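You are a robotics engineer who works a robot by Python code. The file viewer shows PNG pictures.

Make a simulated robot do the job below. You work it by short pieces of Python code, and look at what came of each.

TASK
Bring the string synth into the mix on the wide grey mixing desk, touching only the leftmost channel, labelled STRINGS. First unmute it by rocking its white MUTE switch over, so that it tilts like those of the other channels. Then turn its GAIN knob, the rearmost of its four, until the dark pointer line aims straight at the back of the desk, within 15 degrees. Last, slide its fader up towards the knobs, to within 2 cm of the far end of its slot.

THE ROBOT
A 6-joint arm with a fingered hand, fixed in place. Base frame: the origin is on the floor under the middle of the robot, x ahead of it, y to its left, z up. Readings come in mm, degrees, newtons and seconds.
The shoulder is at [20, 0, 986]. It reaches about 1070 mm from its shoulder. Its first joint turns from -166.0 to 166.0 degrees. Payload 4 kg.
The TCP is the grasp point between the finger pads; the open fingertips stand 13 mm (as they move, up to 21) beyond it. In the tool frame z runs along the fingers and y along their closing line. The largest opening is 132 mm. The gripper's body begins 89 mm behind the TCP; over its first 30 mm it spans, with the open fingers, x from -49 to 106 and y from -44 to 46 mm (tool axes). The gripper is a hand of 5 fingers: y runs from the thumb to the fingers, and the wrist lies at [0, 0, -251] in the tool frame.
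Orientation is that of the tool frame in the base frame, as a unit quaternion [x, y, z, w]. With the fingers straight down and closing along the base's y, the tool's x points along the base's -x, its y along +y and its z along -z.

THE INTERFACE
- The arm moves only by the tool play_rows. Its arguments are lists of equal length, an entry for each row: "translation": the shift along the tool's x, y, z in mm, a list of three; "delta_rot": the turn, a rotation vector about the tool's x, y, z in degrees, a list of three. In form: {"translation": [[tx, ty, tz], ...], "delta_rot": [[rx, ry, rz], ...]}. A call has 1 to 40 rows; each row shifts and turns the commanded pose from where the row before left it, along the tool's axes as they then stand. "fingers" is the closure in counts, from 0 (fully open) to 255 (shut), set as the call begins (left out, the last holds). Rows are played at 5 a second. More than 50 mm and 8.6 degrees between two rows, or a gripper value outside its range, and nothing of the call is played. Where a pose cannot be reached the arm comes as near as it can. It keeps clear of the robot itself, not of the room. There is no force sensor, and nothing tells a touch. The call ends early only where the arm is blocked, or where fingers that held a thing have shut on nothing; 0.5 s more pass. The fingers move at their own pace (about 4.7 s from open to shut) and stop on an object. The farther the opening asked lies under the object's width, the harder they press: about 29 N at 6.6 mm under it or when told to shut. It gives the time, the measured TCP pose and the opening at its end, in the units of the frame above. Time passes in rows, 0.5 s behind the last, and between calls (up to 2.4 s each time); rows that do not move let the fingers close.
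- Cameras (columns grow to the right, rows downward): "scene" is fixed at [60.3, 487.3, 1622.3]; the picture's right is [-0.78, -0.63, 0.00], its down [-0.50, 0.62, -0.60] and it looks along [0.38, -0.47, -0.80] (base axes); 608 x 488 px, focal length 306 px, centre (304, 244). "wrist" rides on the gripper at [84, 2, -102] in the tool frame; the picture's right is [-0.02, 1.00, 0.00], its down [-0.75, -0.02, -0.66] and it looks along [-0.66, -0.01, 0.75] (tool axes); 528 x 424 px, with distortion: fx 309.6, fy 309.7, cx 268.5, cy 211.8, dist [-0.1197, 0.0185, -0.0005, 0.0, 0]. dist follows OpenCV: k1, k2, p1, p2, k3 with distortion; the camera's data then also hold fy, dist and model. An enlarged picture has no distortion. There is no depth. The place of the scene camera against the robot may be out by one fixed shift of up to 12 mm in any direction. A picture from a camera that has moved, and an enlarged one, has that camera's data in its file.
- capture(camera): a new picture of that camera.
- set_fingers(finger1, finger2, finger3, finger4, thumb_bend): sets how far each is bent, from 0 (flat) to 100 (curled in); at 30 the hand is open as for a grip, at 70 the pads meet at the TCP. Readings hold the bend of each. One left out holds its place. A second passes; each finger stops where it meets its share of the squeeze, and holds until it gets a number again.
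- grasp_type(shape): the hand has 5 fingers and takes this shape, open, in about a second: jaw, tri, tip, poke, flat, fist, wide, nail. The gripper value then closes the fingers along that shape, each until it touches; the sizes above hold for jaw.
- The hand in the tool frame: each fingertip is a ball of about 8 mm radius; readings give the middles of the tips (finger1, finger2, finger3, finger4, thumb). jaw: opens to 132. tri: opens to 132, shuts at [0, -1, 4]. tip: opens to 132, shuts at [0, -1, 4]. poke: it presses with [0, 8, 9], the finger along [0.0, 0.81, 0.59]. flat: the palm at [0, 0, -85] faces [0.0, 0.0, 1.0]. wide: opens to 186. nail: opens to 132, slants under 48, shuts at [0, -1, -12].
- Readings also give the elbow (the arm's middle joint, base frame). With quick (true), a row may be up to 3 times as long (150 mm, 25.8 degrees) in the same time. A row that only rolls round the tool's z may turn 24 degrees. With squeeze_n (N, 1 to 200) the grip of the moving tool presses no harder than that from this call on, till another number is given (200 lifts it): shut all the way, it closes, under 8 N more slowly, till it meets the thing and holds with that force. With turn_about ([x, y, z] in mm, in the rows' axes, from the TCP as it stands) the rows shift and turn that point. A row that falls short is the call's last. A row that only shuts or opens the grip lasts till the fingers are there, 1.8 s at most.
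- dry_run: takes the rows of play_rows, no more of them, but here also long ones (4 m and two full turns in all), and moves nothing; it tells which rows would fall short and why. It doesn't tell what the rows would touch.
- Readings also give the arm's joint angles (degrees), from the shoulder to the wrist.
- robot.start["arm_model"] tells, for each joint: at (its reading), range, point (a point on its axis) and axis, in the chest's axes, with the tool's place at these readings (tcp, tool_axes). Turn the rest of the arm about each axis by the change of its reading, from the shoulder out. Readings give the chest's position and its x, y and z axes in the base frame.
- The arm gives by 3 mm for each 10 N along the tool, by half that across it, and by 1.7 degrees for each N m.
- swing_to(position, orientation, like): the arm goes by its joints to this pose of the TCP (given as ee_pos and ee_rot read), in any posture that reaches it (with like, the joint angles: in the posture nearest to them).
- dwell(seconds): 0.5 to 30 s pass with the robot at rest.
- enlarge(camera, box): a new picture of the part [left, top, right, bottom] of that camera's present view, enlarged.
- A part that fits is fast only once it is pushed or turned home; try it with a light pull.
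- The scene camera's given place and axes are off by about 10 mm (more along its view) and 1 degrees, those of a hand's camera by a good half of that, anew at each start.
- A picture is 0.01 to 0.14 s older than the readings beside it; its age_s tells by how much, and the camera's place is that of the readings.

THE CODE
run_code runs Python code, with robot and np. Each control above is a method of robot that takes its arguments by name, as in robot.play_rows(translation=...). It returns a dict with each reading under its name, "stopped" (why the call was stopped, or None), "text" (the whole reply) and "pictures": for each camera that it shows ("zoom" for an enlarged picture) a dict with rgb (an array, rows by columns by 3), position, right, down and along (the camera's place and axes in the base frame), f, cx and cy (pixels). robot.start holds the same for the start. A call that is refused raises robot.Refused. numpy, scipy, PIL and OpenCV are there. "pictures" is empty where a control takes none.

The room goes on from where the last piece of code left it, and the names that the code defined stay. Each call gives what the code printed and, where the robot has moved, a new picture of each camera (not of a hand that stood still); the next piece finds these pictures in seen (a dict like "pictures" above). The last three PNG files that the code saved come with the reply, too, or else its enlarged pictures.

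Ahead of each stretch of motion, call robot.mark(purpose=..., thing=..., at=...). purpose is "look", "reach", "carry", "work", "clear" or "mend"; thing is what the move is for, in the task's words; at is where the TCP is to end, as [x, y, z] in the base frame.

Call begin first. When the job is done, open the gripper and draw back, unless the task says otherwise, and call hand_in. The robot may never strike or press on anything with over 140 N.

Request:
begin()

```text
The code runs in /workdir/runs/start0.
time: 0.0
ee_pos: [453.9, 147.7, 1188.6]
ee_rot: [0.0, 1.0, 0.0, 0.001]
width: 131.8
shape: jaw
bend: [30.0, 30.0, 30.0, 30.0, 30.0]
fingertips: [[34.8, 73.9, 4.9], [12.1, 74.5, 4.5], [-12.5, 73.9, 5.4], [-34.5, 74.3, 5.5], [-0.3, -76.5, 2.9]]
joint angles: [-18.8, 7.6, 0.0, 87.4, -0.1, 85.0, -71.1]
elbow: [114.3, 31.8, 1433.0]
chest position: [-0.5, 0.6, 984.3]
chest axes: [[1.0, 0.0, 0.0], [0.0, 1.0, 0.0], [0.0, 0.0, 1.0]]
at 0 s; pictures: scene, wrist
```

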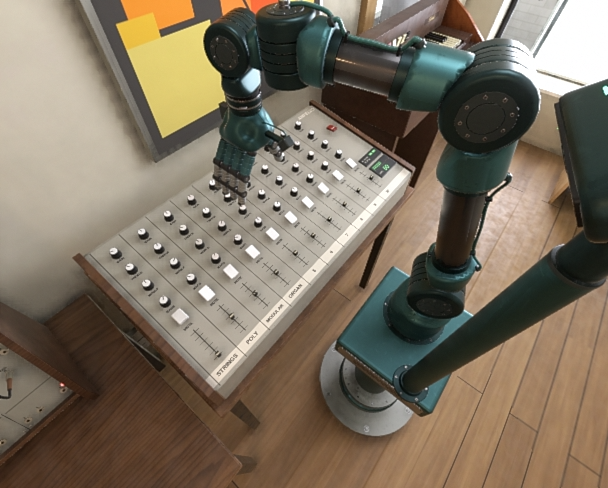

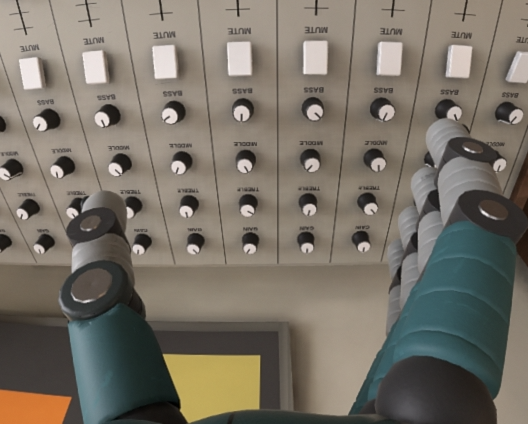

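```python
import numpy as np, cv2
from PIL import Image
S=robot.start
print(S.keys())
print(S['arm_model'])
for k,p in S['pictures'].items():
    print(k,{a:(b if a!='rgb' else b.shape) for a,b in p.items()})
z1=robot.enlarge(camera='scene',box=[70,200,310,410])
z2=robot.enlarge(camera='scene',box=[95,235,205,335])
z3=robot.enlarge(camera='scene',box=[160,280,270,385])
for z in (z1,z2,z3):
    print({a:(b if a!='rgb' else b.shape) for a,b in z['pictures']['zoom'].items()})
```

```text
dict_keys(['stopped', 'text', 'time', 'ee_pos', 'ee_rot', 'width', 'shape', 'bend', 'fingertips', 'joint angles', 'elbow', 'chest position', 'chest axes', 'pictures', 'arm_model'])
{'at': [-18.83, 7.57, 0.0, 87.41, -0.05, 85.04, -71.12], 'range': [[-164.0, 164.0], [-84.0, 118.0], [0.0, 0.0], [2.0, 147.0], [-84.0, 84.0], [-115.0, 115.0], [-172.0, 172.0]], 'point': [[20.0, 0.0, -176.1], [20.0, 0.0, 0.0], [37.0, 5.8, 135.2], [114.5, 32.2, 445.4], [375.5, 121.2, 462.0], [454.7, 148.3, 454.7], [454.7, 148.3, 384.7]], 'axis': [[0.0, 0.0, -1.0], [-0.3228, 0.9465, 0.0], [0.0, 0.0, 0.0], [-0.3228, 0.9465, 0.0], [-0.0821, -0.028, -0.9962], [-0.3236, 0.9462, 0.0001], [-0.0003, 0.0, -1.0]], 'slides': [False, False, False, False, False, False, False], 'tcp': [454.6, 148.3, 203.3], 'tool_axes': [[-1.0, -0.0001, 0.0003], [-0.0001, 1.0, 0.0], [-0.0003, 0.0, -1.0]]}
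scene {'position': array([  60.3,  487.3, 1622.3]), 'right': array([-0.7753, -0.6316,  0.    ]), 'down': array([-0.5034,  0.618 , -0.6039]), 'along': array([ 0.3814, -0.4682, -0.7971]), 'f': 306.1, 'cx': 304.0, 'cy': 244.0, 'age_s': 0.13, 'rgb': (488, 608, 3)}
wrist {'position': array([ 371.3,  149. , 1289.5]), 'right': array([ 2.130e-02,  9.998e-01, -5.000e-04]), 'down': array([ 0.7532, -0.0156,  0.6577]), 'along': array([ 0.6576, -0.0145, -0.7533]), 'f': 309.6, 'cx': 268.5, 'cy': 211.8, 'fy': 309.7, 'dist': array([-0.1197,  0.0185, -0.0005,  0.    ,  0.    ]), 'model': 'radial', 'age_s': 0.113, 'rgb': (424, 528, 3)}
{'position': array([  60.3,  487.3, 1622.3]), 'right': array([-0.7753, -0.6316,  0.    ]), 'down': array([-0.5034,  0.618 , -0.6039]), 'along': array([ 0.3814, -0.4682, -0.7971]), 'f': 711.3, 'cx': 568.9, 'cy': 102.2, 'age_s': 0.13, 'rgb': (488, 608, 3)}
{'position': array([  60.3,  487.3, 1622.3]), 'right': array([-0.7753, -0.6316,  0.    ]), 'down': array([-0.5034,  0.618 , -0.6039]), 'along': array([ 0.3814, -0.4682, -0.7971]), 'f': 1493.8, 'cx': 1055.5, 'cy': 43.9, 'age_s': 0.13, 'rgb': (488, 608, 3)}
{'position': array([  60.3,  487.3, 1622.3]), 'right': array([-0.7753, -0.6316,  0.    ]), 'down': array([-0.5034,  0.618 , -0.6039]), 'along': array([ 0.3814, -0.4682, -0.7971]), 'f': 1422.7, 'cx': 717.6, 'cy': -167.3, 'age_s': 0.13, 'rgb': (488, 608, 3)}
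at 0 s; pictures: 002_zoom.png, 003_zoom.png, 004_zoom.png
```

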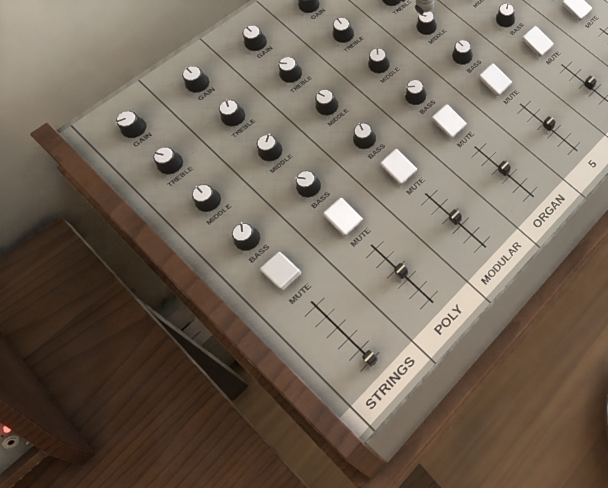

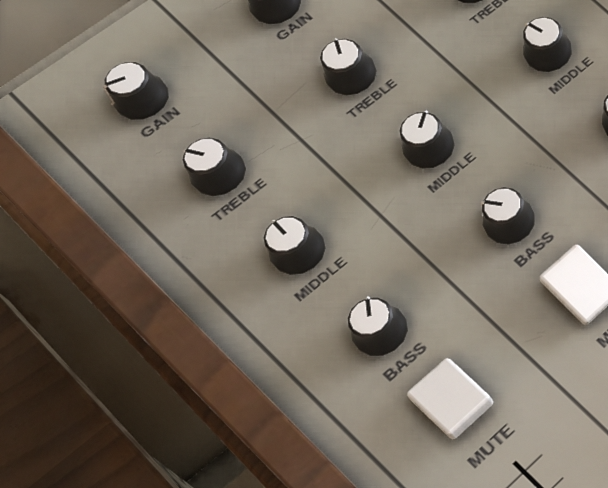

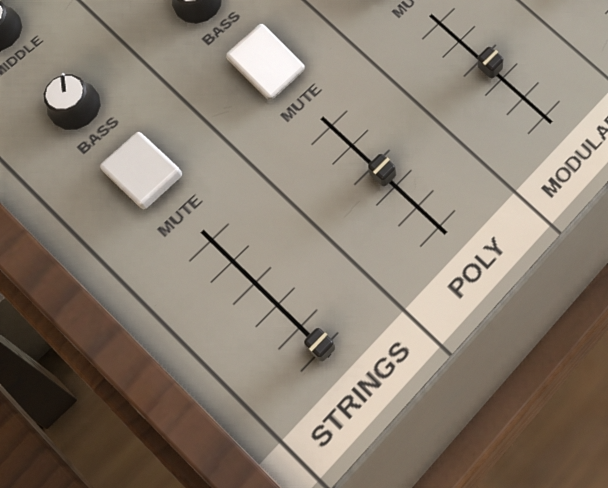

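```python
from scipy.spatial.transform import Rotation as R
np.set_printoptions(precision=3,suppress=True,linewidth=160)
def zoom(cam,box):
    return robot.enlarge(camera=cam,box=box)['pictures']['zoom']
def ray(p,u,v):
    if 'dist' in p and p['dist'] is not None:
        K=np.array([[p['f'],0,p['cx']],[0,p.get('fy',p['f']),p['cy']],[0,0,1.]])
        x,y=cv2.undistortPoints(np.array([[[u,v]]],float),K,np.array(p['dist'],float))[0,0]
    else:
        x=(u-p['cx'])/p['f'];y=(v-p['cy'])/p.get('fy',p['f'])
    d=x*np.array(p['right'])+y*np.array(p['down'])+np.array(p['along'])
    return np.array(p['position'],float),d/np.linalg.norm(d)
def proj(p,X):
    d=np.array(X,float)-p['position']
    x=d@p['right']/(d@p['along']);y=d@p['down']/(d@p['along'])
    if 'dist' in p and p['dist'] is not None:
        k1,k2,p1,p2,k3=p['dist'];r2=x*x+y*y;s=1+k1*r2+k2*r2*r2
        x,y=x*s+2*p1*x*y+p2*(r2+2*x*x),y*s+p1*(r2+2*y*y)+2*p2*x*y
    return np.array([p['cx']+p['f']*x,p['cy']+p.get('fy',p['f'])*y]).T
def tri(rays):
    A=np.zeros((3,3));b=np.zeros(3)
    for o,d in rays:
        M=np.eye(3)-np.outer(d,d);A+=M;b+=M@o
    X=np.linalg.solve(A,b)
    return X,[float(np.linalg.norm(np.cross(X-o,d))) for o,d in rays]
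w1=zoom('wrist',[330,0,528,160])
w2=zoom('wrist',[200,10,400,170])
w3=zoom('wrist',[220,130,400,275])
s1,s2,s3=[z['pictures']['zoom'] for z in (z1,z2,z3)]
for w in (w1,w2,w3): print({a:(b if a!='rgb' else b.shape) for a,b in w.items()})
```

```text
{'position': array([ 371.3,  149. , 1289.5]), 'right': array([ 0.021,  1.   , -0.001]), 'down': array([ 0.753, -0.016,  0.658]), 'along': array([ 0.658, -0.015, -0.753]), 'f': 676.5, 'cx': -134.7, 'cy': 538.9, 'age_s': 0.113, 'rgb': (425, 528, 3)}
{'position': array([ 371.3,  149. , 1289.5]), 'right': array([ 0.021,  1.   , -0.001]), 'down': array([ 0.753, -0.016,  0.658]), 'along': array([ 0.658, -0.015, -0.753]), 'f': 747.6, 'cx': 180.2, 'cy': 526.0, 'age_s': 0.113, 'rgb': (425, 528, 3)}
{'position': array([ 371.3,  149. , 1289.5]), 'right': array([ 0.021,  1.   , -0.001]), 'down': array([ 0.753, -0.016,  0.658]), 'along': array([ 0.658, -0.015, -0.753]), 'f': 881.8, 'cx': 140.8, 'cy': 239.8, 'age_s': 0.113, 'rgb': (425, 528, 3)}
at 0 s; pictures: 005_zoom.png, 006_zoom.png, 007_zoom.png
```

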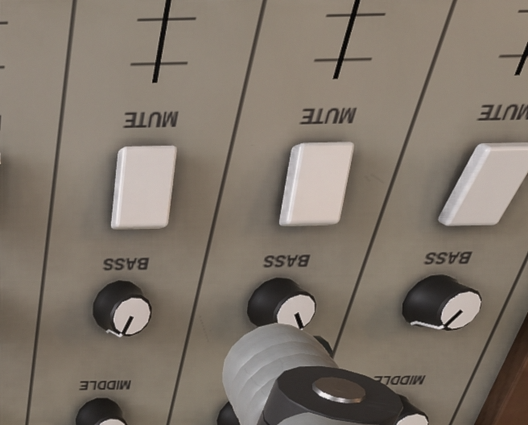

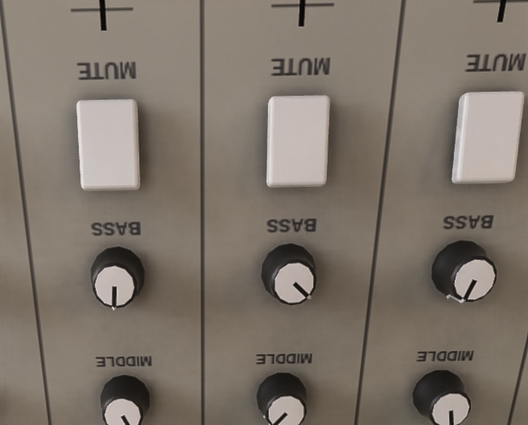

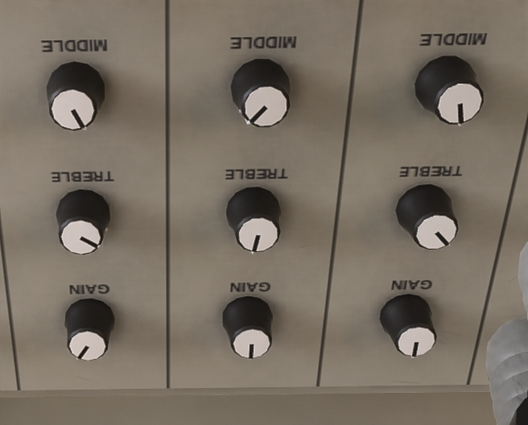

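```python
pairs={
'slot1':((s3,204,232),(w1,519,74)),
'slot2':((s3,323,118),(w1,336,79)),
'slot3':((s3,432,16),(w1,155,82)),
'bass1':((s2,369,315),(w1,461,310)),
'bass2':((s2,501,204),(w1,296,311)),
'bass3':((s1,362,131),(w1,131,315)),
'bass4':((s1,414,87),(w2,294,283)),
'mid3':((s1,324,97),(w3,460,103)),
'treb3':((s1,288,65),(w3,436,232)),
'gain3':((s1,253,33),(w3,416,341)),
'mid4':((s1,377,56),(w3,266,106)),
'treb4':((s1,341,25),(w3,258,235)),
}
for k,v in pairs.items():
    X,e=tri([ray(*a) for a in v]);print(k,X,np.round(e,1))
s4=zoom('scene',[160,250,260,335])
s5=zoom('scene',[95,225,160,280])
```

```text
slot1 [424.208 437.517 933.634] [6.3 6.3]
slot2 [424.668 358.063 934.253] [6.8 6.8]
slot3 [424.096 278.758 935.405] [7.1 7.1]
bass1 [516.327 438.655 970.68 ] [7.1 7.1]
bass2 [516.188 359.188 970.391] [8. 8.]
bass3 [517.049 279.624 969.27 ] [8.2 8.2]
bass4 [516.715 199.897 971.089] [8.5 8.5]
mid3 [580.158 279.79  978.071] [7.9 7.9]
treb3 [644.042 279.637 985.798] [7.2 7.2]
gain3 [707.385 279.105 995.651] [7.2 7.2]
mid4 [581.205 199.315 976.431] [8.2 8.2]
treb4 [647.035 198.364 983.586] [7.9 7.9]
at 0 s; pictures: 008_zoom.png, 009_zoom.png
```

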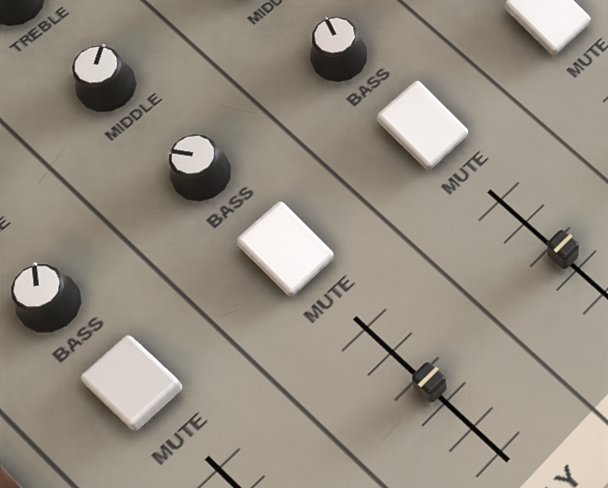

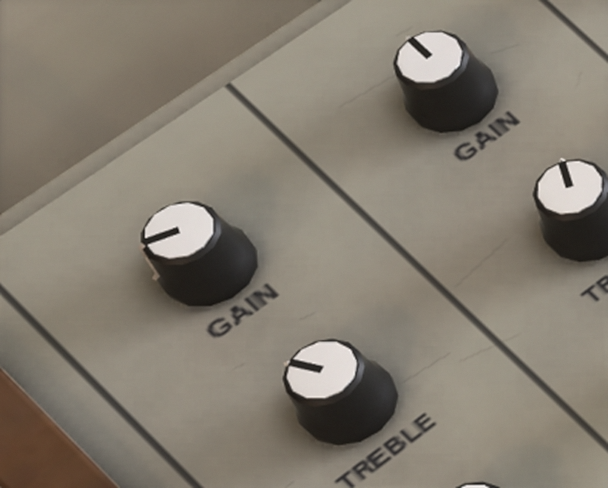

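```python
views=[]  # (name, reading, pictures)
start_w=S['pictures']['wrist'];start_s=S['pictures']['scene']
wt0=zoom('wrist',[40,160,200,290]); wf0=zoom('wrist',[360,100,528,290])
robot.mark(purpose='reach',thing='STRINGS MUTE switch',at=[458,438,1000])
r=robot.grasp_type(shape='poke')
print(r['text'])
```

```text
time: 1.6
ee_pos: [453.9, 147.8, 1188.7]
ee_rot: [0.0, 1.0, 0.0, 0.001]
width: 0.0
shape: poke
bend: [81.0, 68.0, 68.0, 81.0, 97.0]
fingertips: [[36.0, 9.1, -32.6], [12.2, 20.7, -15.6], [-11.9, 21.1, -15.3], [-34.6, 9.1, -32.5], [-0.3, 24.0, -14.3]]
joint angles: [-18.8, 7.6, 0.0, 87.4, -0.1, 85.1, -71.1]
elbow: [114.3, 31.8, 1433.0]
chest position: [-0.5, 0.6, 984.3]
chest axes: [[1.0, 0.0, 0.0], [0.0, 1.0, 0.0], [0.0, 0.0, 1.0]]
at 2 s; pictures: scene, wrist, 010_zoom.png, 011_zoom.png
```

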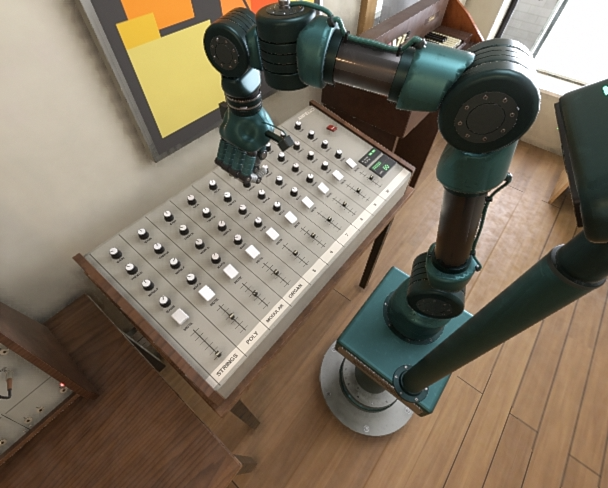

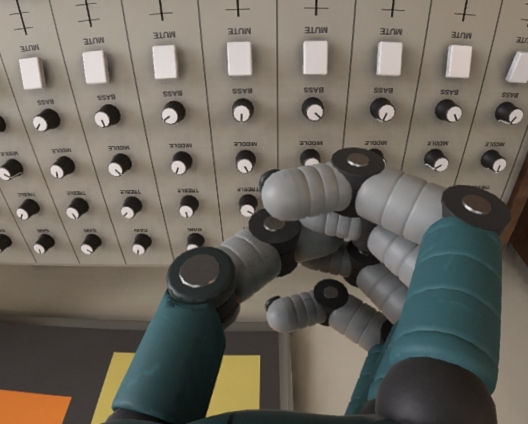

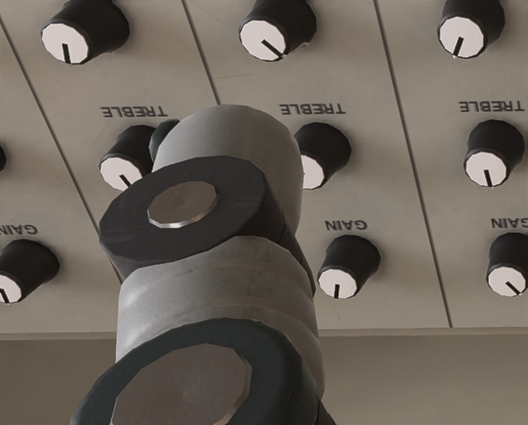

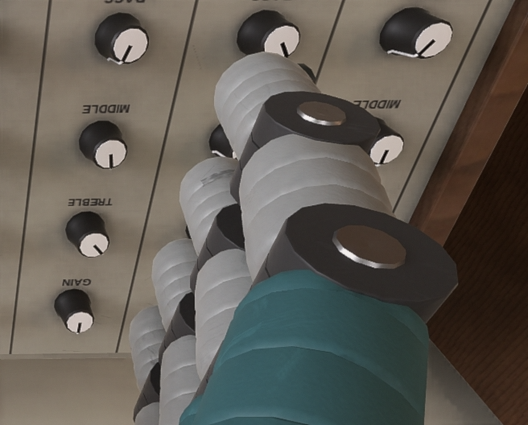

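```python
r=robot.capture(camera='wrist');print(r['text'])
a=zoom('scene',[200,110,300,200])
b=zoom('wrist',[160,120,460,360])
```

```text
taken
at 2 s; pictures: 015_zoom.png, 016_zoom.png
```

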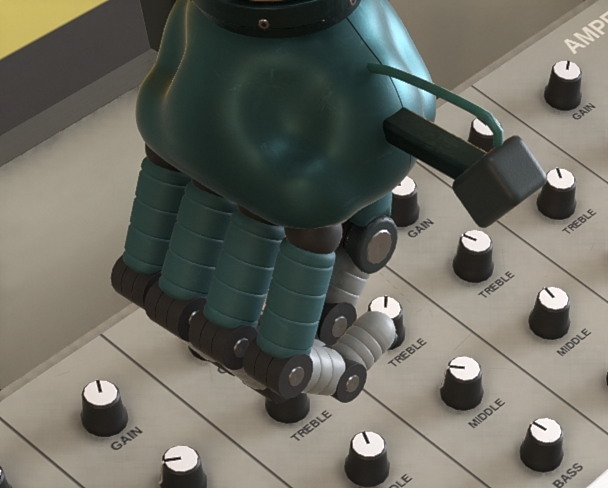

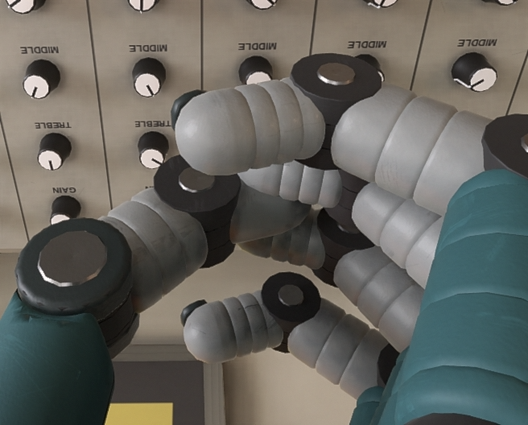

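```python
from scipy.spatial.transform import Slerp
last={'ee_pos':[453.9,147.8,1188.7],'ee_rot':[0,1,0,0.001]}
R0=R.from_quat([0,1,0,0])
def rows_from(poses,p0,r0):
    T=[];D=[]
    p,r=np.array(p0,float),r0
    for q,s in poses:
        T.append([float(x) for x in r.inv().apply(q-p)]);D.append([float(x) for x in np.degrees((r.inv()*s).as_rotvec())])
        p,r=np.array(q,float),s
    return T,D
def cur(): return np.array(last['ee_pos'],float),R.from_quat(last['ee_rot'])
def ease(n):
    t=np.arange(1,n+1)/n
    return 0.5-0.5*np.cos(np.pi*t)
def line(p1,r1,vmax=42,wmax=7,ctrl=None,p0=None,r0=None,nmin=2):
    if p0 is None: p0,r0=cur()
    P=[p0]+[np.array(c,float) for c in (ctrl or [])]+[np.array(p1,float)]
    def bez(t):
        Q=list(P)
        while len(Q)>1: Q=[(1-t)*a+t*b for a,b in zip(Q[:-1],Q[1:])]
        return Q[0]
    ts=np.linspace(0,1,200);pts=np.array([bez(t) for t in ts]);L=np.r_[0,np.cumsum(np.linalg.norm(np.diff(pts,axis=0),axis=1))]
    ang=np.degrees((r0.inv()*r1).magnitude())
    n=max(nmin,int(np.ceil(max(L[-1]/vmax,ang/wmax)*np.pi/2)))
    sl=Slerp([0,1],R.concatenate([r0,r1]))
    return [(bez(np.interp(s*L[-1],L,ts)) if L[-1]>1e-6 else P[-1],sl(min(s,1))) for s in ease(n)]
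def play(poses,**kw):
    global last
    T,D=rows_from(poses,*cur())
    last=robot.play_rows(translation=T,delta_rot=D,**kw)
    print(last['text']);return last
def dry(poses):
    T,D=rows_from(poses,*cur());print(robot.dry_run(translation=T,delta_rot=D)['text'])
slope=7.7
Rd=R.from_euler('y',-slope,degrees=True)
Rt=Rd*R0
print(Rt.as_matrix())
poses=line([445,438,1050],Rt)
dry(poses)
robot.mark(purpose='reach',thing='STRINGS MUTE switch',at=[445,438,1050])
play(poses);
```

```text
[[-0.991  0.     0.134]
 [ 0.     1.     0.   ]
 [-0.134  0.    -0.991]]
every row is in reach
fingertips at the last pose, as now bent (base frame): [[407.0, 448.0, 1077.0], [432.0, 460.0, 1063.0], [455.0, 460.0, 1066.0], [476.0, 448.0, 1086.0], [443.0, 463.0, 1065.0]]
time: 4.8
ee_pos: [447.1, 438.5, 1050.9]
ee_rot: [0.001, 0.998, 0.001, 0.065]
width: 0.0
shape: poke
bend: [81.0, 70.0, 70.0, 81.0, 100.0]
fingertips: [[34.6, 10.4, -32.8], [12.0, 22.5, -19.8], [-11.4, 21.8, -20.2], [-35.1, 11.0, -33.1], [-0.1, 23.0, -21.3]]
joint angles: [-50.0, 26.5, 0.0, 82.0, 14.0, 66.0, -52.9]
elbow: [173.0, 182.8, 1375.6]
joints allow a turn about the tool's z of: [220.0, -120.0]
chest position: [-0.5, 0.6, 984.3]
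chest axes: [[1.0, 0.0, 0.0], [0.0, 1.0, 0.0], [0.0, 0.0, 1.0]]
at 5 s; pictures: scene, wrist
```

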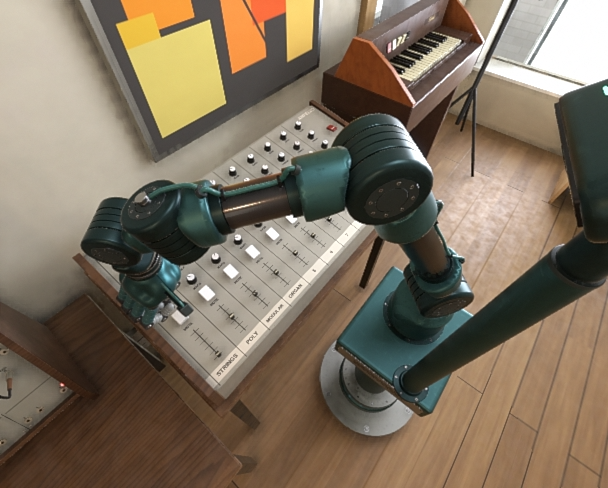

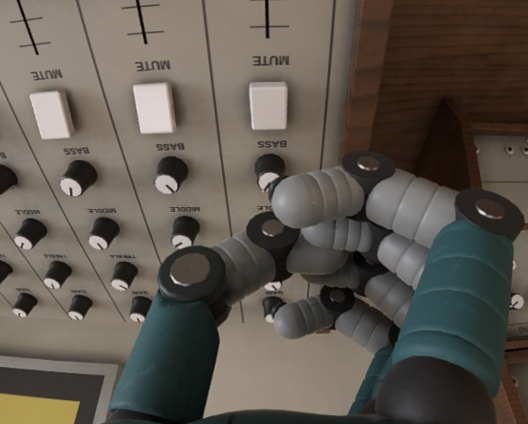

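```python
hov1=dict(last); hw1=seen['wrist']
robot.mark(purpose='mend',thing='hand shape for the MUTE switch',at=[447,438,1051])
last=robot.grasp_type(shape='tip');print(last['text'])
h1=zoom('wrist',[110,0,330,175])
h2=zoom('wrist',[110,145,340,330])
h3=zoom('wrist',[0,0,200,220])
for w in (h1,h2,h3): print({a:(b if a!='rgb' else b.shape) for a,b in w.items()})
```

```text
time: 5.7
ee_pos: [447.2, 438.4, 1050.8]
ee_rot: [0.001, 0.998, 0.001, 0.064]
width: 132.0
shape: tip
bend: [8.0, 24.0, 24.0, 8.0, 30.0]
fingertips: [[34.8, 97.2, -8.3], [12.9, 79.4, 4.2], [-12.8, 79.0, 3.2], [-35.8, 96.6, -9.0], [-0.4, -71.2, 5.2]]
joint angles: [-50.0, 26.5, 0.0, 82.0, 14.0, 66.0, -52.9]
elbow: [173.0, 182.8, 1375.6]
chest position: [-0.5, 0.6, 984.3]
chest axes: [[1.0, 0.0, 0.0], [0.0, 1.0, 0.0], [0.0, 0.0, 1.0]]
{'position': array([ 348.6,  438.7, 1140.1]), 'right': array([0.022, 1.   , 0.005]), 'down': array([ 0.66 , -0.019,  0.751]), 'along': array([ 0.751, -0.013, -0.66 ]), 'f': 672.1, 'cx': 381.9, 'cy': 505.0, 'age_s': 0.116, 'rgb': (425, 528, 3)}
{'position': array([ 348.6,  438.7, 1140.1]), 'right': array([0.022, 1.   , 0.005]), 'down': array([ 0.66 , -0.019,  0.751]), 'along': array([ 0.751, -0.013, -0.66 ]), 'f': 678.5, 'cx': 366.6, 'cy': 151.9, 'age_s': 0.116, 'rgb': (425, 528, 3)}
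{'position': array([ 348.6,  438.7, 1140.1]), 'right': array([0.022, 1.   , 0.005]), 'down': array([ 0.66 , -0.019,  0.751]), 'along': array([ 0.751, -0.013, -0.66 ]), 'f': 510.9, 'cx': 527.1, 'cy': 409.6, 'age_s': 0.116, 'rgb': (425, 528, 3)}
at 6 s; pictures: scene, wrist, 021_zoom.png, 022_zoom.png, 023_zoom.png
```

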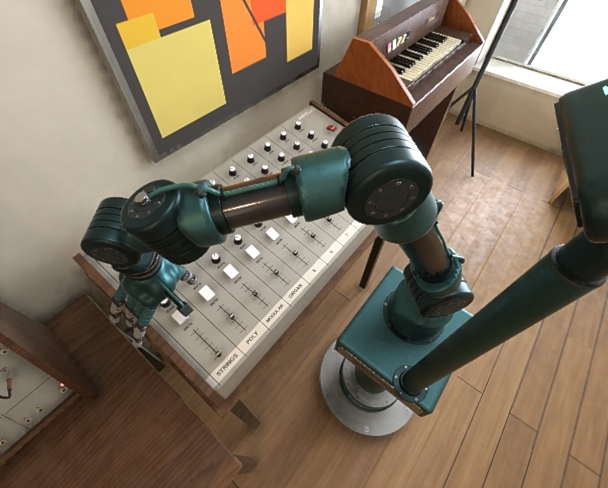

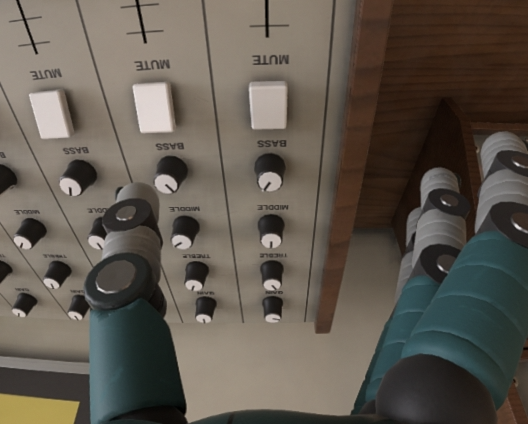

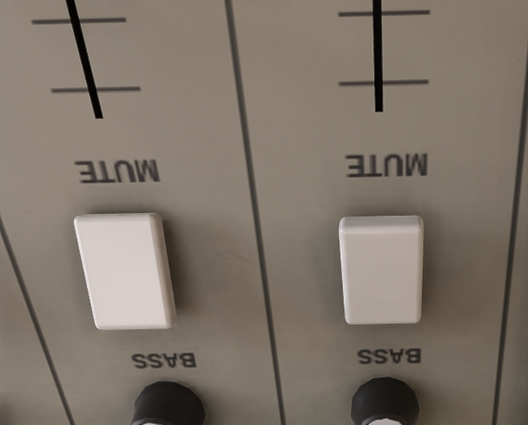

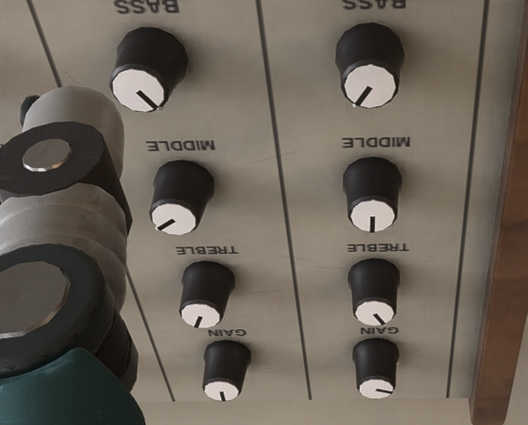

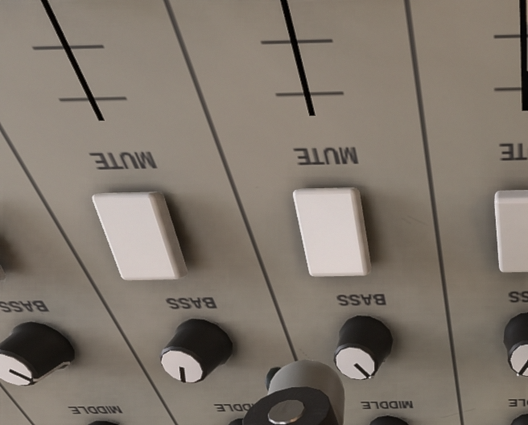

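```python
from scipy.optimize import least_squares
hov1=dict(last)
poseW={'A':(np.array([453.9,147.75,1188.65]),R.from_quat([0,1,0,0.001])),'B':(np.array([447.15,438.45,1050.85]),R.from_quat([0.001,0.998,0.001,0.0645]))}
obs=[]
def add(view,p,**k):
    for n,(u,v) in k.items(): obs.append((view,p,n,np.array([u,v],float)))
add('S',s3,slot1=(204,232),slot2=(323,118),slot3=(432,16))
add('S',s2,gain1=(127,78),treb1=(203,154),mid1=(285,233),bass1=(369,315),treb2=(339,53),mid2=(420,128),bass2=(501,204),mid3=(541,31))
add('S',s5,gain1=(179,230),gain2=(429,56),treb1=(322,369),treb2=(569,186))
add('S',s1,bass3=(362,131),bass4=(414,87),treb3=(288,65),gain3=(253,33),mid4=(377,56),treb4=(341,25))
add('A',w1,slot1=(519,74),slot2=(336,79),slot3=(155,82),bass1=(461,310),bass2=(296,312),bass3=(131,315))
add('A',w2,bass4=(294,283),bass3=(475,279),slot3=(501,22))
add('A',w3,mid3=(460,103),treb3=(436,232),gain3=(416,341),mid4=(266,106),treb4=(258,235))
add('B',h1,slot1=(379,111),slot2=(99,118))
add('B',h3,slot2=(312,115),slot3=(101,120),bass2=(356,362),bass3=(181,366))
add('B',h2,bass1=(368,87),bass2=(138,91),mid1=(373,216),mid2=(174,219),treb1=(374,314),treb2=(201,316),gain1=(376,388),gain2=(221,391))
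tipobs=[('A',b,np.array([35.3,9.3,-32.6]),np.array([216,133.])),('A',b,np.array([-35,9.3,-32.5]),np.array([212,334.]))]
def corr(view,p,x,vs):
    q=dict(p)
    if view=='S':
        rr=R.from_rotvec(np.radians(x[9:12]));q['position']=p['position']+x[6:9]
    else:
        P,Q=poseW[view]
        e=x[12+6*vs.index(view):18+6*vs.index(view)] if view in vs else np.zeros(6)
        re=R.from_rotvec(np.radians(e[3:]))
        rr=re*R.from_rotvec(Q.apply(np.radians(x[3:6])));q['position']=p['position']+Q.apply(x[0:3])+e[:3]
    for k in ('right','down','along'): q[k]=rr.apply(p[k])
    return q
def bundle(verbose=True):
    global X,PT,VS
    cnt={}
    for v,p,n,uv in obs: cnt.setdefault(n,set()).add(v)
    names=sorted(n for n in cnt if len(cnt[n])>1);VS=sorted({o[0] for o in obs}-{'S'});k=12+6*len(VS)
    x0=np.r_[np.zeros(k),np.concatenate([tri([ray(p,*uv) for v,p,m,uv in obs if m==n])[0] for n in names])]
    def res(x):
        out=[x[0:3]/4,x[3:6]/0.5,x[6:9]/10,x[9:12]/0.8,x[12:k]/np.tile([.4,.4,.4,.12,.12,.12],len(VS))]
        cache={}
        for v,p,n,uv in obs:
            if n not in names: continue
            if id(p) not in cache: cache[id(p)]=corr(v,p,x,VS)
            i=names.index(n);out.append((proj(cache[id(p)],x[k+3*i:k+3*i+3])-uv)/max(1.0,p['f']/1200))
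        for v,p,t,uv in tipobs:
            P,Q=poseW[v];out.append((proj(corr(v,p,x,[]),P+Q.apply(t))-uv)/(p['f']/100))
        return np.concatenate(out)
    s=least_squares(res,x0);X=s.x;C=np.sqrt(np.diag(np.linalg.inv(s.jac.T@s.jac)))
    PT={n:X[k+3*i:k+3*i+3] for i,n in enumerate(names)}
    print('cost',s.cost,'n',len(s.fun),'max',abs(s.fun).max(),'\nwrist',X[:6],C[:6],'\nscene',X[6:12],'\ntips',s.fun[-2*len(tipobs):])
    if verbose:
        for i,n in enumerate(names): print(n,PT[n].round(1),C[k+3*i:k+3*i+3].round(1))
bundle()
```

```text
cost 15.968755775197755 n 126 max 1.621218950035025 
wrist [ 6.287  3.278 -1.101 -0.291 -0.167 -0.303] [1.932 0.819 2.158 0.203 0.392 0.24 ] 
scene [-9.15   0.459  3.529  0.206  0.872 -0.16 ] 
tips [ 0.295 -1.014 -0.18   1.217]
bass1 [502.7 441.6 970.9] [2.7 1.2 2.1]
bass2 [503.1 362.5 969.8] [2.7 1.1 2. ]
bass3 [503.2 282.3 969.5] [2.7 1.2 2.1]
bass4 [505.4 202.9 966.2] [3.  1.3 3.3]
gain1 [ 687.4  442.  1001.5] [3.5 1.5 3. ]
gain2 [ 689.1  361.8 1001. ] [3.6 1.6 3.1]
gain3 [ 685.4  282.2 1002.3] [3.3 1.6 3.1]
mid1 [564.5 442.2 980.6] [3.5 1.2 2.9]
mid2 [564.8 362.2 980. ] [3.3 1.4 2.8]
mid3 [565.  282.7 980.1] [2.8 1.3 2.5]
mid4 [567.  203.1 976.6] [3.2 1.3 3.4]
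slot1 [412.  442.  931.6] [2.7 1.2 2.4]
slot2 [412.6 362.4 930.6] [2.8 1.2 2.2]
slot3 [412.8 282.6 930. ] [2.9 1.2 2.2]
treb1 [625.6 442.1 991.8] [3.3 1.4 2.8]
treb2 [627.8 362.  990.1] [3.2 1.4 2.8]
treb3 [626.2 282.8 990.1] [3.1 1.5 2.9]
treb4 [627.9 202.9 988.7] [3.5 1.4 3.5]
at 6 s; pictures: none, as the robot has not moved
```

```python
def ball(img,q,C,rad=8,col=(255,0,0)):
    d=C-q['position'];D=np.linalg.norm(d);d=d/D
    e1=np.cross(d,[0.3,0.2,1]);e1/=np.linalg.norm(e1);e2=np.cross(d,e1)
    t=np.linspace(0,2*np.pi,40);rr=rad/np.sqrt(1-(rad/D)**2)
    uv=proj(q,C+rr*(np.outer(np.cos(t),e1)+np.outer(np.sin(t),e2)))
    cv2.polylines(img,[np.round(uv*16).astype(np.int32)],True,col,1,cv2.LINE_AA,4)
def over(view,p,tips,poseview=None):
    img=np.ascontiguousarray(p['rgb']).copy();P,Q=poseW[poseview or view];q=corr(view,p,X,[])
    for t in tips: ball(img,q,P+Q.apply(t))
    return img
tipsP=[[35.3,9.3,-32.6],[12.2,20.7,-15.6],[-11.9,21.1,-15.3],[-35,9.3,-32.5],[-0.3,24.0,-14.3]]
Image.fromarray(np.hstack([over('A',wt0,S['fingertips']),over('A',wf0,S['fingertips'])])).save('o1.png')
Image.fromarray(over('A',b,tipsP)).resize((1056,850)).save('o2.png')
Image.fromarray(over('S',a,tipsP,'A')).resize((1216,976)).save('o3.png')
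```

```text
at 6 s; pictures: o1.png, o2.png, o3.png
```

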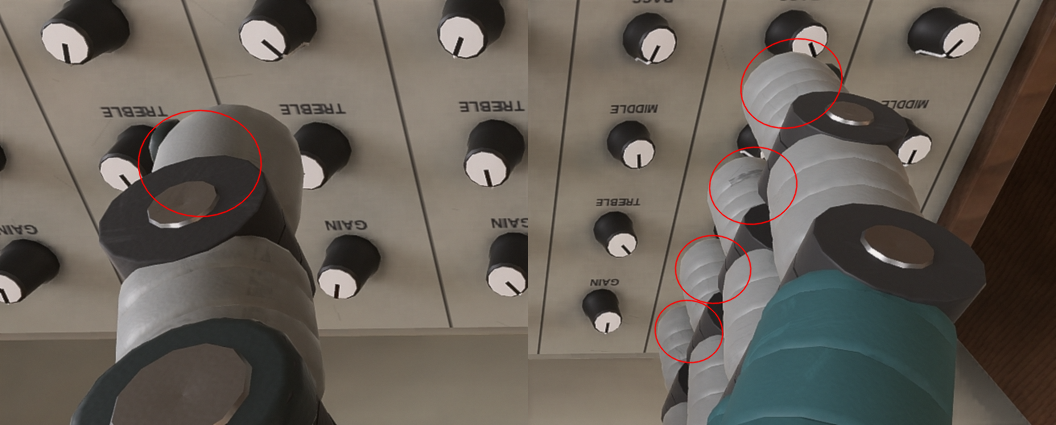

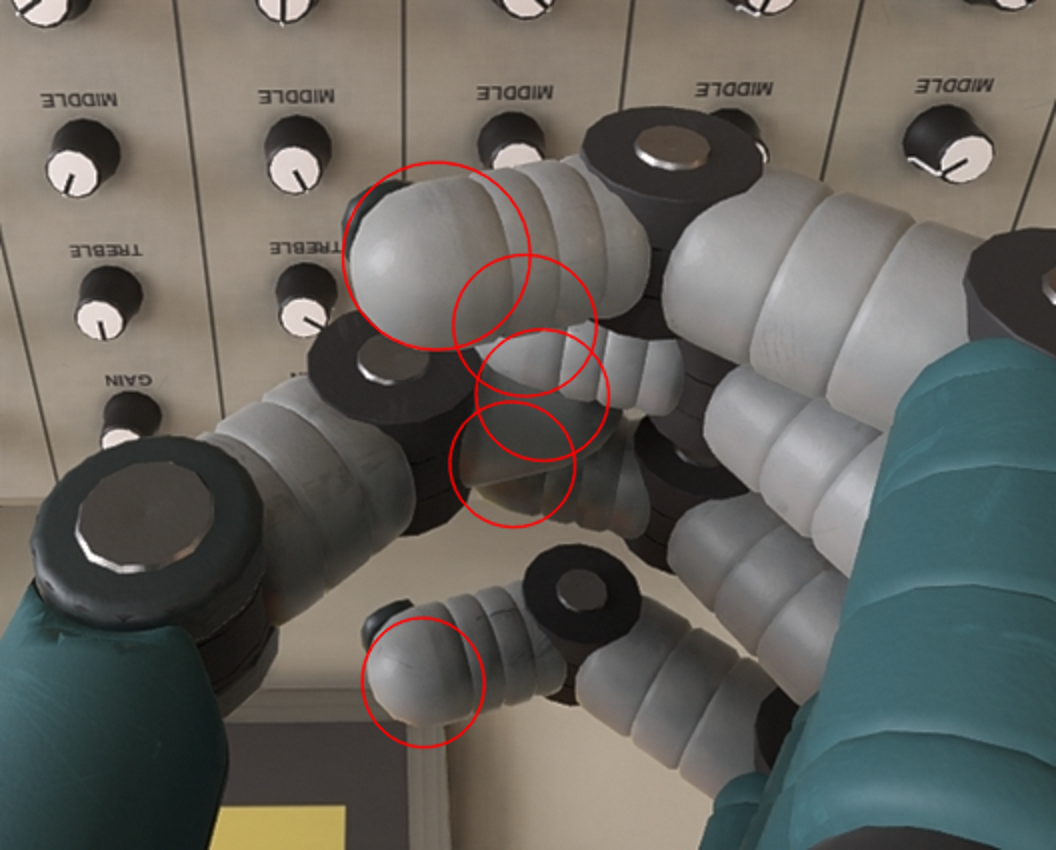

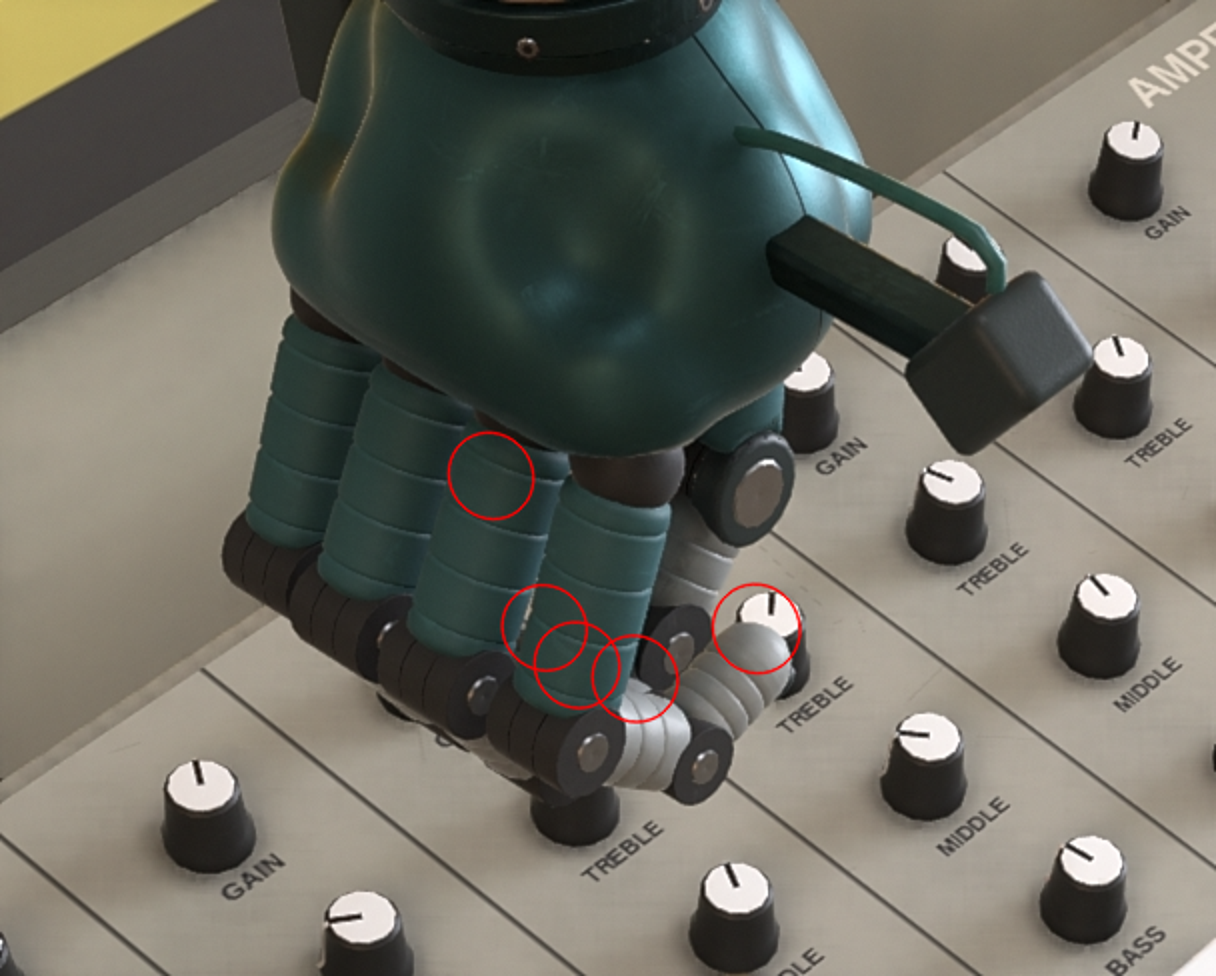

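```python
for t,uv in zip([[35,74,5],[12,74,5],[-12,74,5],[-35,74,5]],[(263,96),(222,195),(187,272),(162,335)]):
    tipobs.append(('A',wf0,np.array(t,float),np.array(uv,float)))
sceneTips=[('A',a,np.array([35.3,9.3,-32.6]),np.array([378,330.]))]
def bundle(verbose=True):
    global X,PT,VS
    cnt={}
    for v,p,n,uv in obs: cnt.setdefault(n,set()).add(v)
    names=sorted(n for n in cnt if len(cnt[n])>1);VS=sorted({o[0] for o in obs}-{'S'});k=12+6*len(VS)
    x0=np.r_[np.zeros(k),np.concatenate([tri([ray(p,*uv) for v,p,m,uv in obs if m==n])[0] for n in names])]
    def res(x):
        out=[x[0:3]/4,x[3:6]/0.5,x[6:9]/10,x[9:12]/0.8,x[12:k]/np.tile([.4,.4,.4,.12,.12,.12],len(VS))]
        cache={}
        for v,p,n,uv in obs:
            if n not in names: continue
            if id(p) not in cache: cache[id(p)]=corr(v,p,x,VS)
            i=names.index(n);out.append((proj(cache[id(p)],x[k+3*i:k+3*i+3])-uv)/max(1.0,p['f']/1200)/(2.5 if n[0]=='r' else 1))
        for v,p,t,uv in sceneTips:
            P,Q=poseW[v];out.append((proj(corr('S',p,x,[]),P+Q.apply(t))-uv)/(p['f']/400))
        for v,p,t,uv in tipobs:
            P,Q=poseW[v];out.append((proj(corr(v,p,x,[]),P+Q.apply(t))-uv)/(p['f']/130))
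        return np.concatenate(out)
    s=least_squares(res,x0);X=s.x;C=np.sqrt(np.diag(np.linalg.inv(s.jac.T@s.jac)))
    PT={n:X[k+3*i:k+3*i+3] for i,n in enumerate(names)}
    print('cost',s.cost,'n',len(s.fun),'max',abs(s.fun).max(),'\nwrist',X[:6],C[:6],'\nscene',X[6:12],'\ntips',s.fun[-2*len(tipobs+sceneTips):])
    if verbose:
        for i,n in enumerate(names):
            if verbose is True or n.endswith(verbose): print(n,PT[n].round(1),C[k+3*i:k+3*i+3].round(1))
add('B',h1,rFR1=(341,233),rFL1=(422,233),rRR1=(346,322),rRL1=(420,322),rFR2=(75,217),rFL2=(153,215),rRR2=(96,328),rRL2=(168,327))
add('S',s4,rRR1=(129,336),rRL1=(82,376),rFL1=(132,421),rFR1=(178,380),rRR2=(283,202),rRL2=(238,241),rFL2=(290,291),rFR2=(333,253))
add('A',w1,rRR1=(446,224),rRL1=(497,223),rFR2=(299,144),rFL2=(353,143),rRR2=(286,224),rRL2=(339,223))
bundle()
h4=zoom('wrist',[230,65,310,140])
```

```text
cost 24.351624551628294 n 180 max 2.0397392796560454 
wrist [ 8.159  2.722 -1.763 -0.041 -0.321 -0.459] [0.899 0.66  1.104 0.184 0.344 0.213] 
scene [-6.877  0.329 11.294  0.071  1.365 -0.042] 
tips [-0.134 -1.156  1.305 -0.072  0.203  1.553 -0.279 -1.258 -0.449 -1.089 -0.341  0.019 -0.709  0.204]
bass1 [501.7 440.5 971.1] [1.5 0.9 1.5]
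bass2 [502.2 361.1 970.5] [1.5 0.9 1.4]
bass3 [502.2 280.9 970.6] [1.6 0.9 1.4]
bass4 [504.1 201.3 968.6] [2.  1.  2.8]
gain1 [ 685.5  441.6 1002.8] [2.7 1.3 2.5]
gain2 [ 687.   361.4 1002.8] [2.9 1.3 2.5]
gain3 [ 684.4  281.3 1003.7] [2.6 1.4 2.6]
mid1 [563.9 441.4 980.8] [2.6 1.  2.4]
mid2 [563.9 361.2 981. ] [2.5 1.1 2.3]
mid3 [563.9 281.4 981.5] [1.8 1.  1.9]
mid4 [565.7 201.8 978.8] [2.4 1.  3. ]
rFL1 [432.2 452.1 960.1] [ 6.8  1.2 13. ]
rFL2 [434.6 372.4 942.9] [1.6 1.  1.9]
rFR1 [441.5 428.2 941.6] [17.7  2.6 34.2]
rFR2 [435.  348.6 942.2] [1.7 1.1 1.9]
rRL1 [468.2 452.8 949.7] [1.7 1.2 2. ]
rRL2 [464.4 372.3 956.3] [1.7 1.  1.8]
rRR1 [468.2 428.7 949.2] [1.7 1.1 2. ]
rRR2 [465.1 348.4 955.1] [1.7 1.1 1.8]
slot1 [410.8 440.6 931.2] [1.5 1.  1.7]
slot2 [411.6 360.6 930.8] [1.6 0.9 1.5]
slot3 [411.9 280.7 930.9] [1.7 1.  1.5]
treb1 [624.4 441.5 992.6] [2.4 1.2 2.2]
treb2 [626.3 361.3 991.6] [2.4 1.2 2.3]
treb3 [625.1 281.7 991.5] [2.3 1.2 2.5]
treb4 [626.7 201.8 990.7] [2.8 1.2 3.1]
at 6 s; pictures: 025_zoom.png
```

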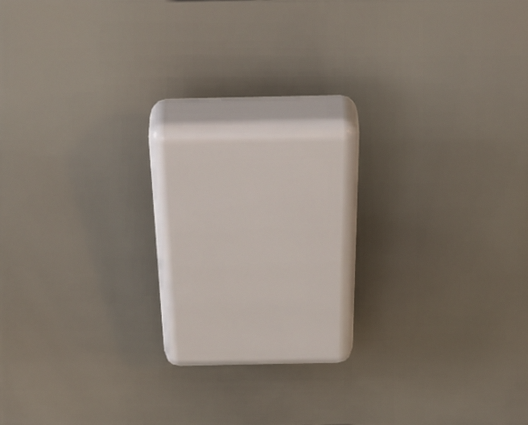

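```python
slope=10.0
Rd=R.from_euler('y',-slope,degrees=True);Rt=Rd*R0
O=np.array([411,440.7,931.])
def toD(P): return Rd.inv().apply(np.array(P)-O)
def frD(d): return O+Rd.apply(d)
def cr(view,p,u,v): return ray(corr(view,p,X,VS),u,v)
def onD(view,p,u,v,h=0):
    o,d=cr(view,p,u,v);o=toD(o);d=Rd.inv().apply(d);return o+d*(h-o[2])/d[2]
wB=seen['wrist']
for n in PT: 
    if n[-1] in '12': print(n,toD(PT[n]).round(1))
for nm,aa,bb in [('cheek out',(31,133),(331,333)),('cheek in',(46,123),(317,333))]:
    P,e=tri([cr('S',s1,*aa),cr('B',wB,*bb)]);print(nm,toD(P),e)
P,e=tri([cr('S',start_s,98,398),cr('B',wB,447,98)]);print('cabinet foot',P,e)
for h in (5,10,15,20): print(h,onD('B',wB,393,0,h),onD('S',s1,370,480,h))
print('front edge',onD('B',h4,254,133,15),'rear',onD('B',h4,258,362,8))
print('slot near',onD('S',s3,445,233),'cap',onD('S',s3,318,342,12))
```

```text
bass1 [96.3 -0.2 23.7]
bass2 [ 96.6 -79.6  23. ]
gain1 [282.8   0.9  23. ]
gain2 [284.3 -79.3  22.8]
mid1 [159.2   0.7  22.5]
mid2 [159.3 -79.5  22.7]
rFL1 [26.  11.4 25. ]
rFL2 [ 25.3 -68.3   7.6]
rFR1 [ 31.8 -12.5   5.1]
rFR2 [ 25.6 -92.1   6.8]
rRL1 [59.5 12.1  8.5]
rRL2 [ 57.  -68.4  15.6]
rRR1 [ 59.5 -12.    8. ]
rRR2 [ 57.4 -92.3  14.4]
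slot1 [-0.1 -0.1  0.3]
slot2 [  0.5 -80.1  -0.3]
treb1 [220.8   0.8  23.6]
treb2 [222.6 -79.4  22.3]
cheek out [340.583  75.78   12.004] [1.6816951927113353, 1.6816951927113613]
cheek in [343.106  58.681   9.681] [0.7908260183524407, 0.790826018352434]
cabinet foot [559.677 705.402 729.965] [0.99964645911279, 0.999646459113008]
5 [-22.79   76.114   5.   ] [-162.997   71.33     5.   ]
10 [-23.033  74.349  10.   ] [-163.445   71.167   10.   ]
15 [-23.276  72.585  15.   ] [-163.893   71.004   15.   ]
20 [-23.519  70.82   20.   ] [-164.341   70.841   20.   ]
front edge [28.342  0.094 15.   ] rear [59.995  0.145  8.   ]
slot near [-90.359 -79.892   0.   ] cap [-84.645  -0.372  12.   ]
at 6 s; pictures: none, as the robot has not moved
```

```python
tgt=frD([32.5,0,36])-Rt.apply([0,-60.5,8])
robot.mark(purpose='reach',thing='STRINGS MUTE switch',at=[float(v) for v in tgt])
play(line(tgt,Rt,vmax=28),fingers=60)
P,Q=cur();print([toD(P+Q.apply(t)).round(1) for t in last['fingertips']])
c1=zoom('wrist',[50,110,250,270])
c2=zoom('scene',[125,280,225,360])
```

```text
time: 7.4
ee_pos: [433.4, 502.3, 980.7]
ee_rot: [-0.001, 0.996, -0.003, 0.089]
width: 98.6
shape: tip
bend: [3.0, 40.0, 40.0, 3.0, 40.0]
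fingertips: [[35.3, 101.1, -10.1], [12.0, 58.1, 4.4], [-12.0, 57.7, 4.3], [-34.6, 101.1, -9.9], [0.2, -60.6, 2.6]]
joint angles: [-55.9, 33.8, 0.0, 81.4, 16.5, 58.3, -48.7]
elbow: [179.7, 237.2, 1342.7]
joints allow a turn about the tool's z of: [220.0, -120.0]
chest position: [-0.5, 0.6, 984.3]
chest axes: [[1.0, 0.0, 0.0], [0.0, 1.0, 0.0], [0.0, 0.0, 1.0]]
[array([ -4.9, 162.7,  54.4]), array([ 18.6, 119.6,  40.3]), array([ 42.6, 119.3,  40.5]), array([ 65. , 162.8,  54.5]), array([30.7,  1. , 42.8])]
at 7 s; pictures: scene, wrist, 027_zoom.png, 028_zoom.png
```

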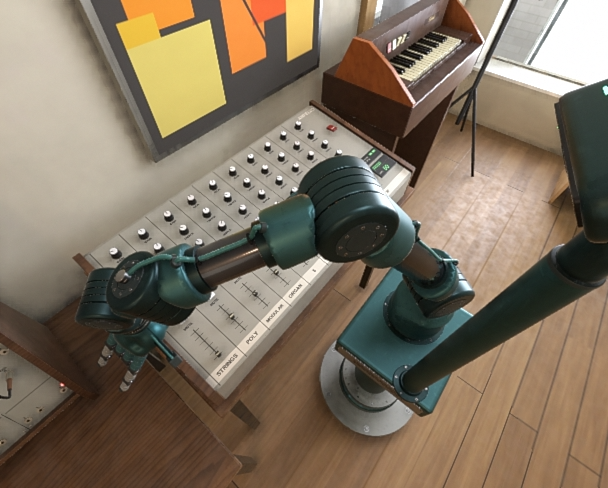

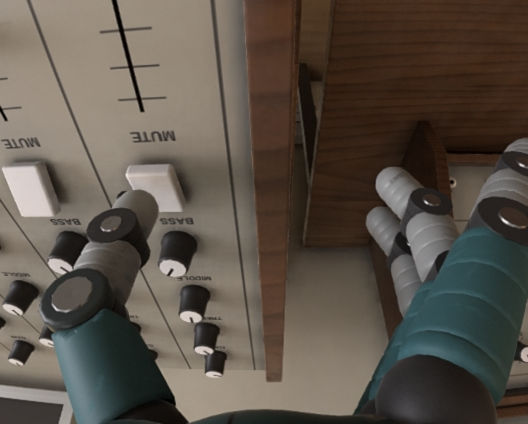

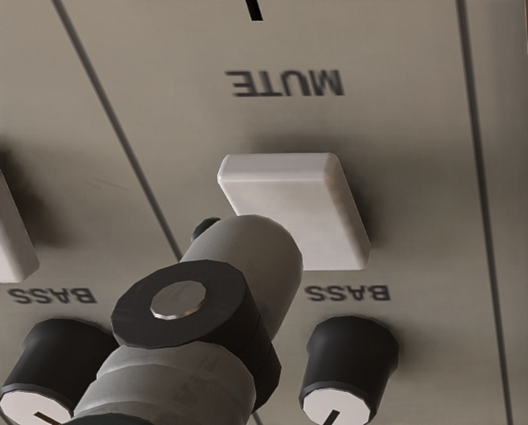

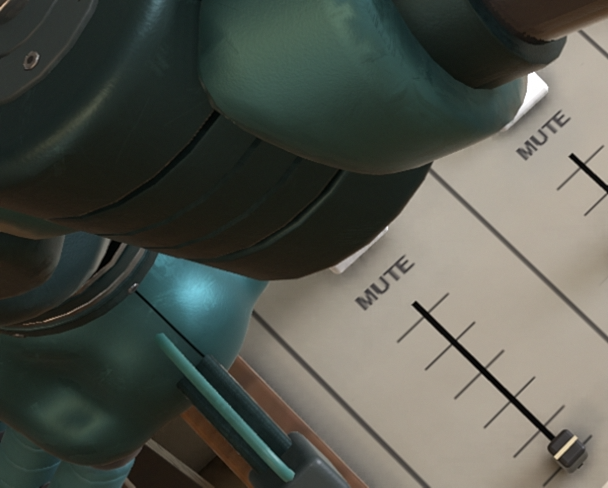

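```python
poseW['C']=cur();wC=seen['wrist']
c3=zoom('wrist',[120,220,300,390])
c4=zoom('wrist',[340,140,470,260])
add('C',c1,slot1=(256,20),rFR1=(219,179),rFL1=(325,179),rRL1=(363,268))
add('C',wC,bass1=(172.5,268.5),mid1=(191,317),treb1=(204,350.5),gain1=(214,374))
bundle('1')
for n in PT: 
    if n[-1] in '1': print(n,toD(PT[n]).round(1))
Image.fromarray(np.hstack([over('C',c1,last['fingertips']),over('C',c4,last['fingertips'])])).save('o1.png')
Image.fromarray(c3['rgb']).save('o2.png')
```

```text
cost 28.22121548175405 n 202 max 2.1158467006869146 
wrist [ 8.463  2.775 -1.397 -0.14  -0.493 -0.338] [0.868 0.65  1.082 0.169 0.322 0.205] 
scene [-8.22   0.215 11.876  0.209  1.23  -0.103] 
tips [-0.232 -1.18   1.232  0.199  0.288  1.578 -0.306 -1.384 -0.462 -1.215 -0.337 -0.123 -0.687  0.037]
bass1 [503.1 441.4 970.7] [1.3 0.8 1.2]
gain1 [ 686.9  442.3 1003.5] [2.3 1.2 2. ]
mid1 [564.7 442.1 981.5] [1.9 0.9 1.6]
rFL1 [437.5 453.1 951.2] [1.7 0.9 1.8]
rFR1 [438.1 429.7 949.9] [1.7 1.  1.8]
rRL1 [469.3 453.4 949.8] [1.5 0.9 1.4]
rRR1 [469.5 429.6 948.9] [1.6 1.  1.8]
slot1 [412.1 441.6 930.7] [1.3 0.8 1.3]
treb1 [625.8 442.1 993. ] [2.  1.  1.8]
bass1 [97.6  0.7 23.1]
gain1 [284.3   1.6  23.5]
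mid1 [160.1   1.4  23. ]
rFL1 [29.6 12.4 15.3]
rFR1 [ 30.  -11.   13.9]
rRL1 [60.7 12.7  8.4]
rRR1 [ 60.7 -11.1   7.4]
slot1 [ 1.1  0.9 -0.4]
treb1 [222.3   1.4  23.8]
at 7 s; pictures: o1.png, o2.png
```

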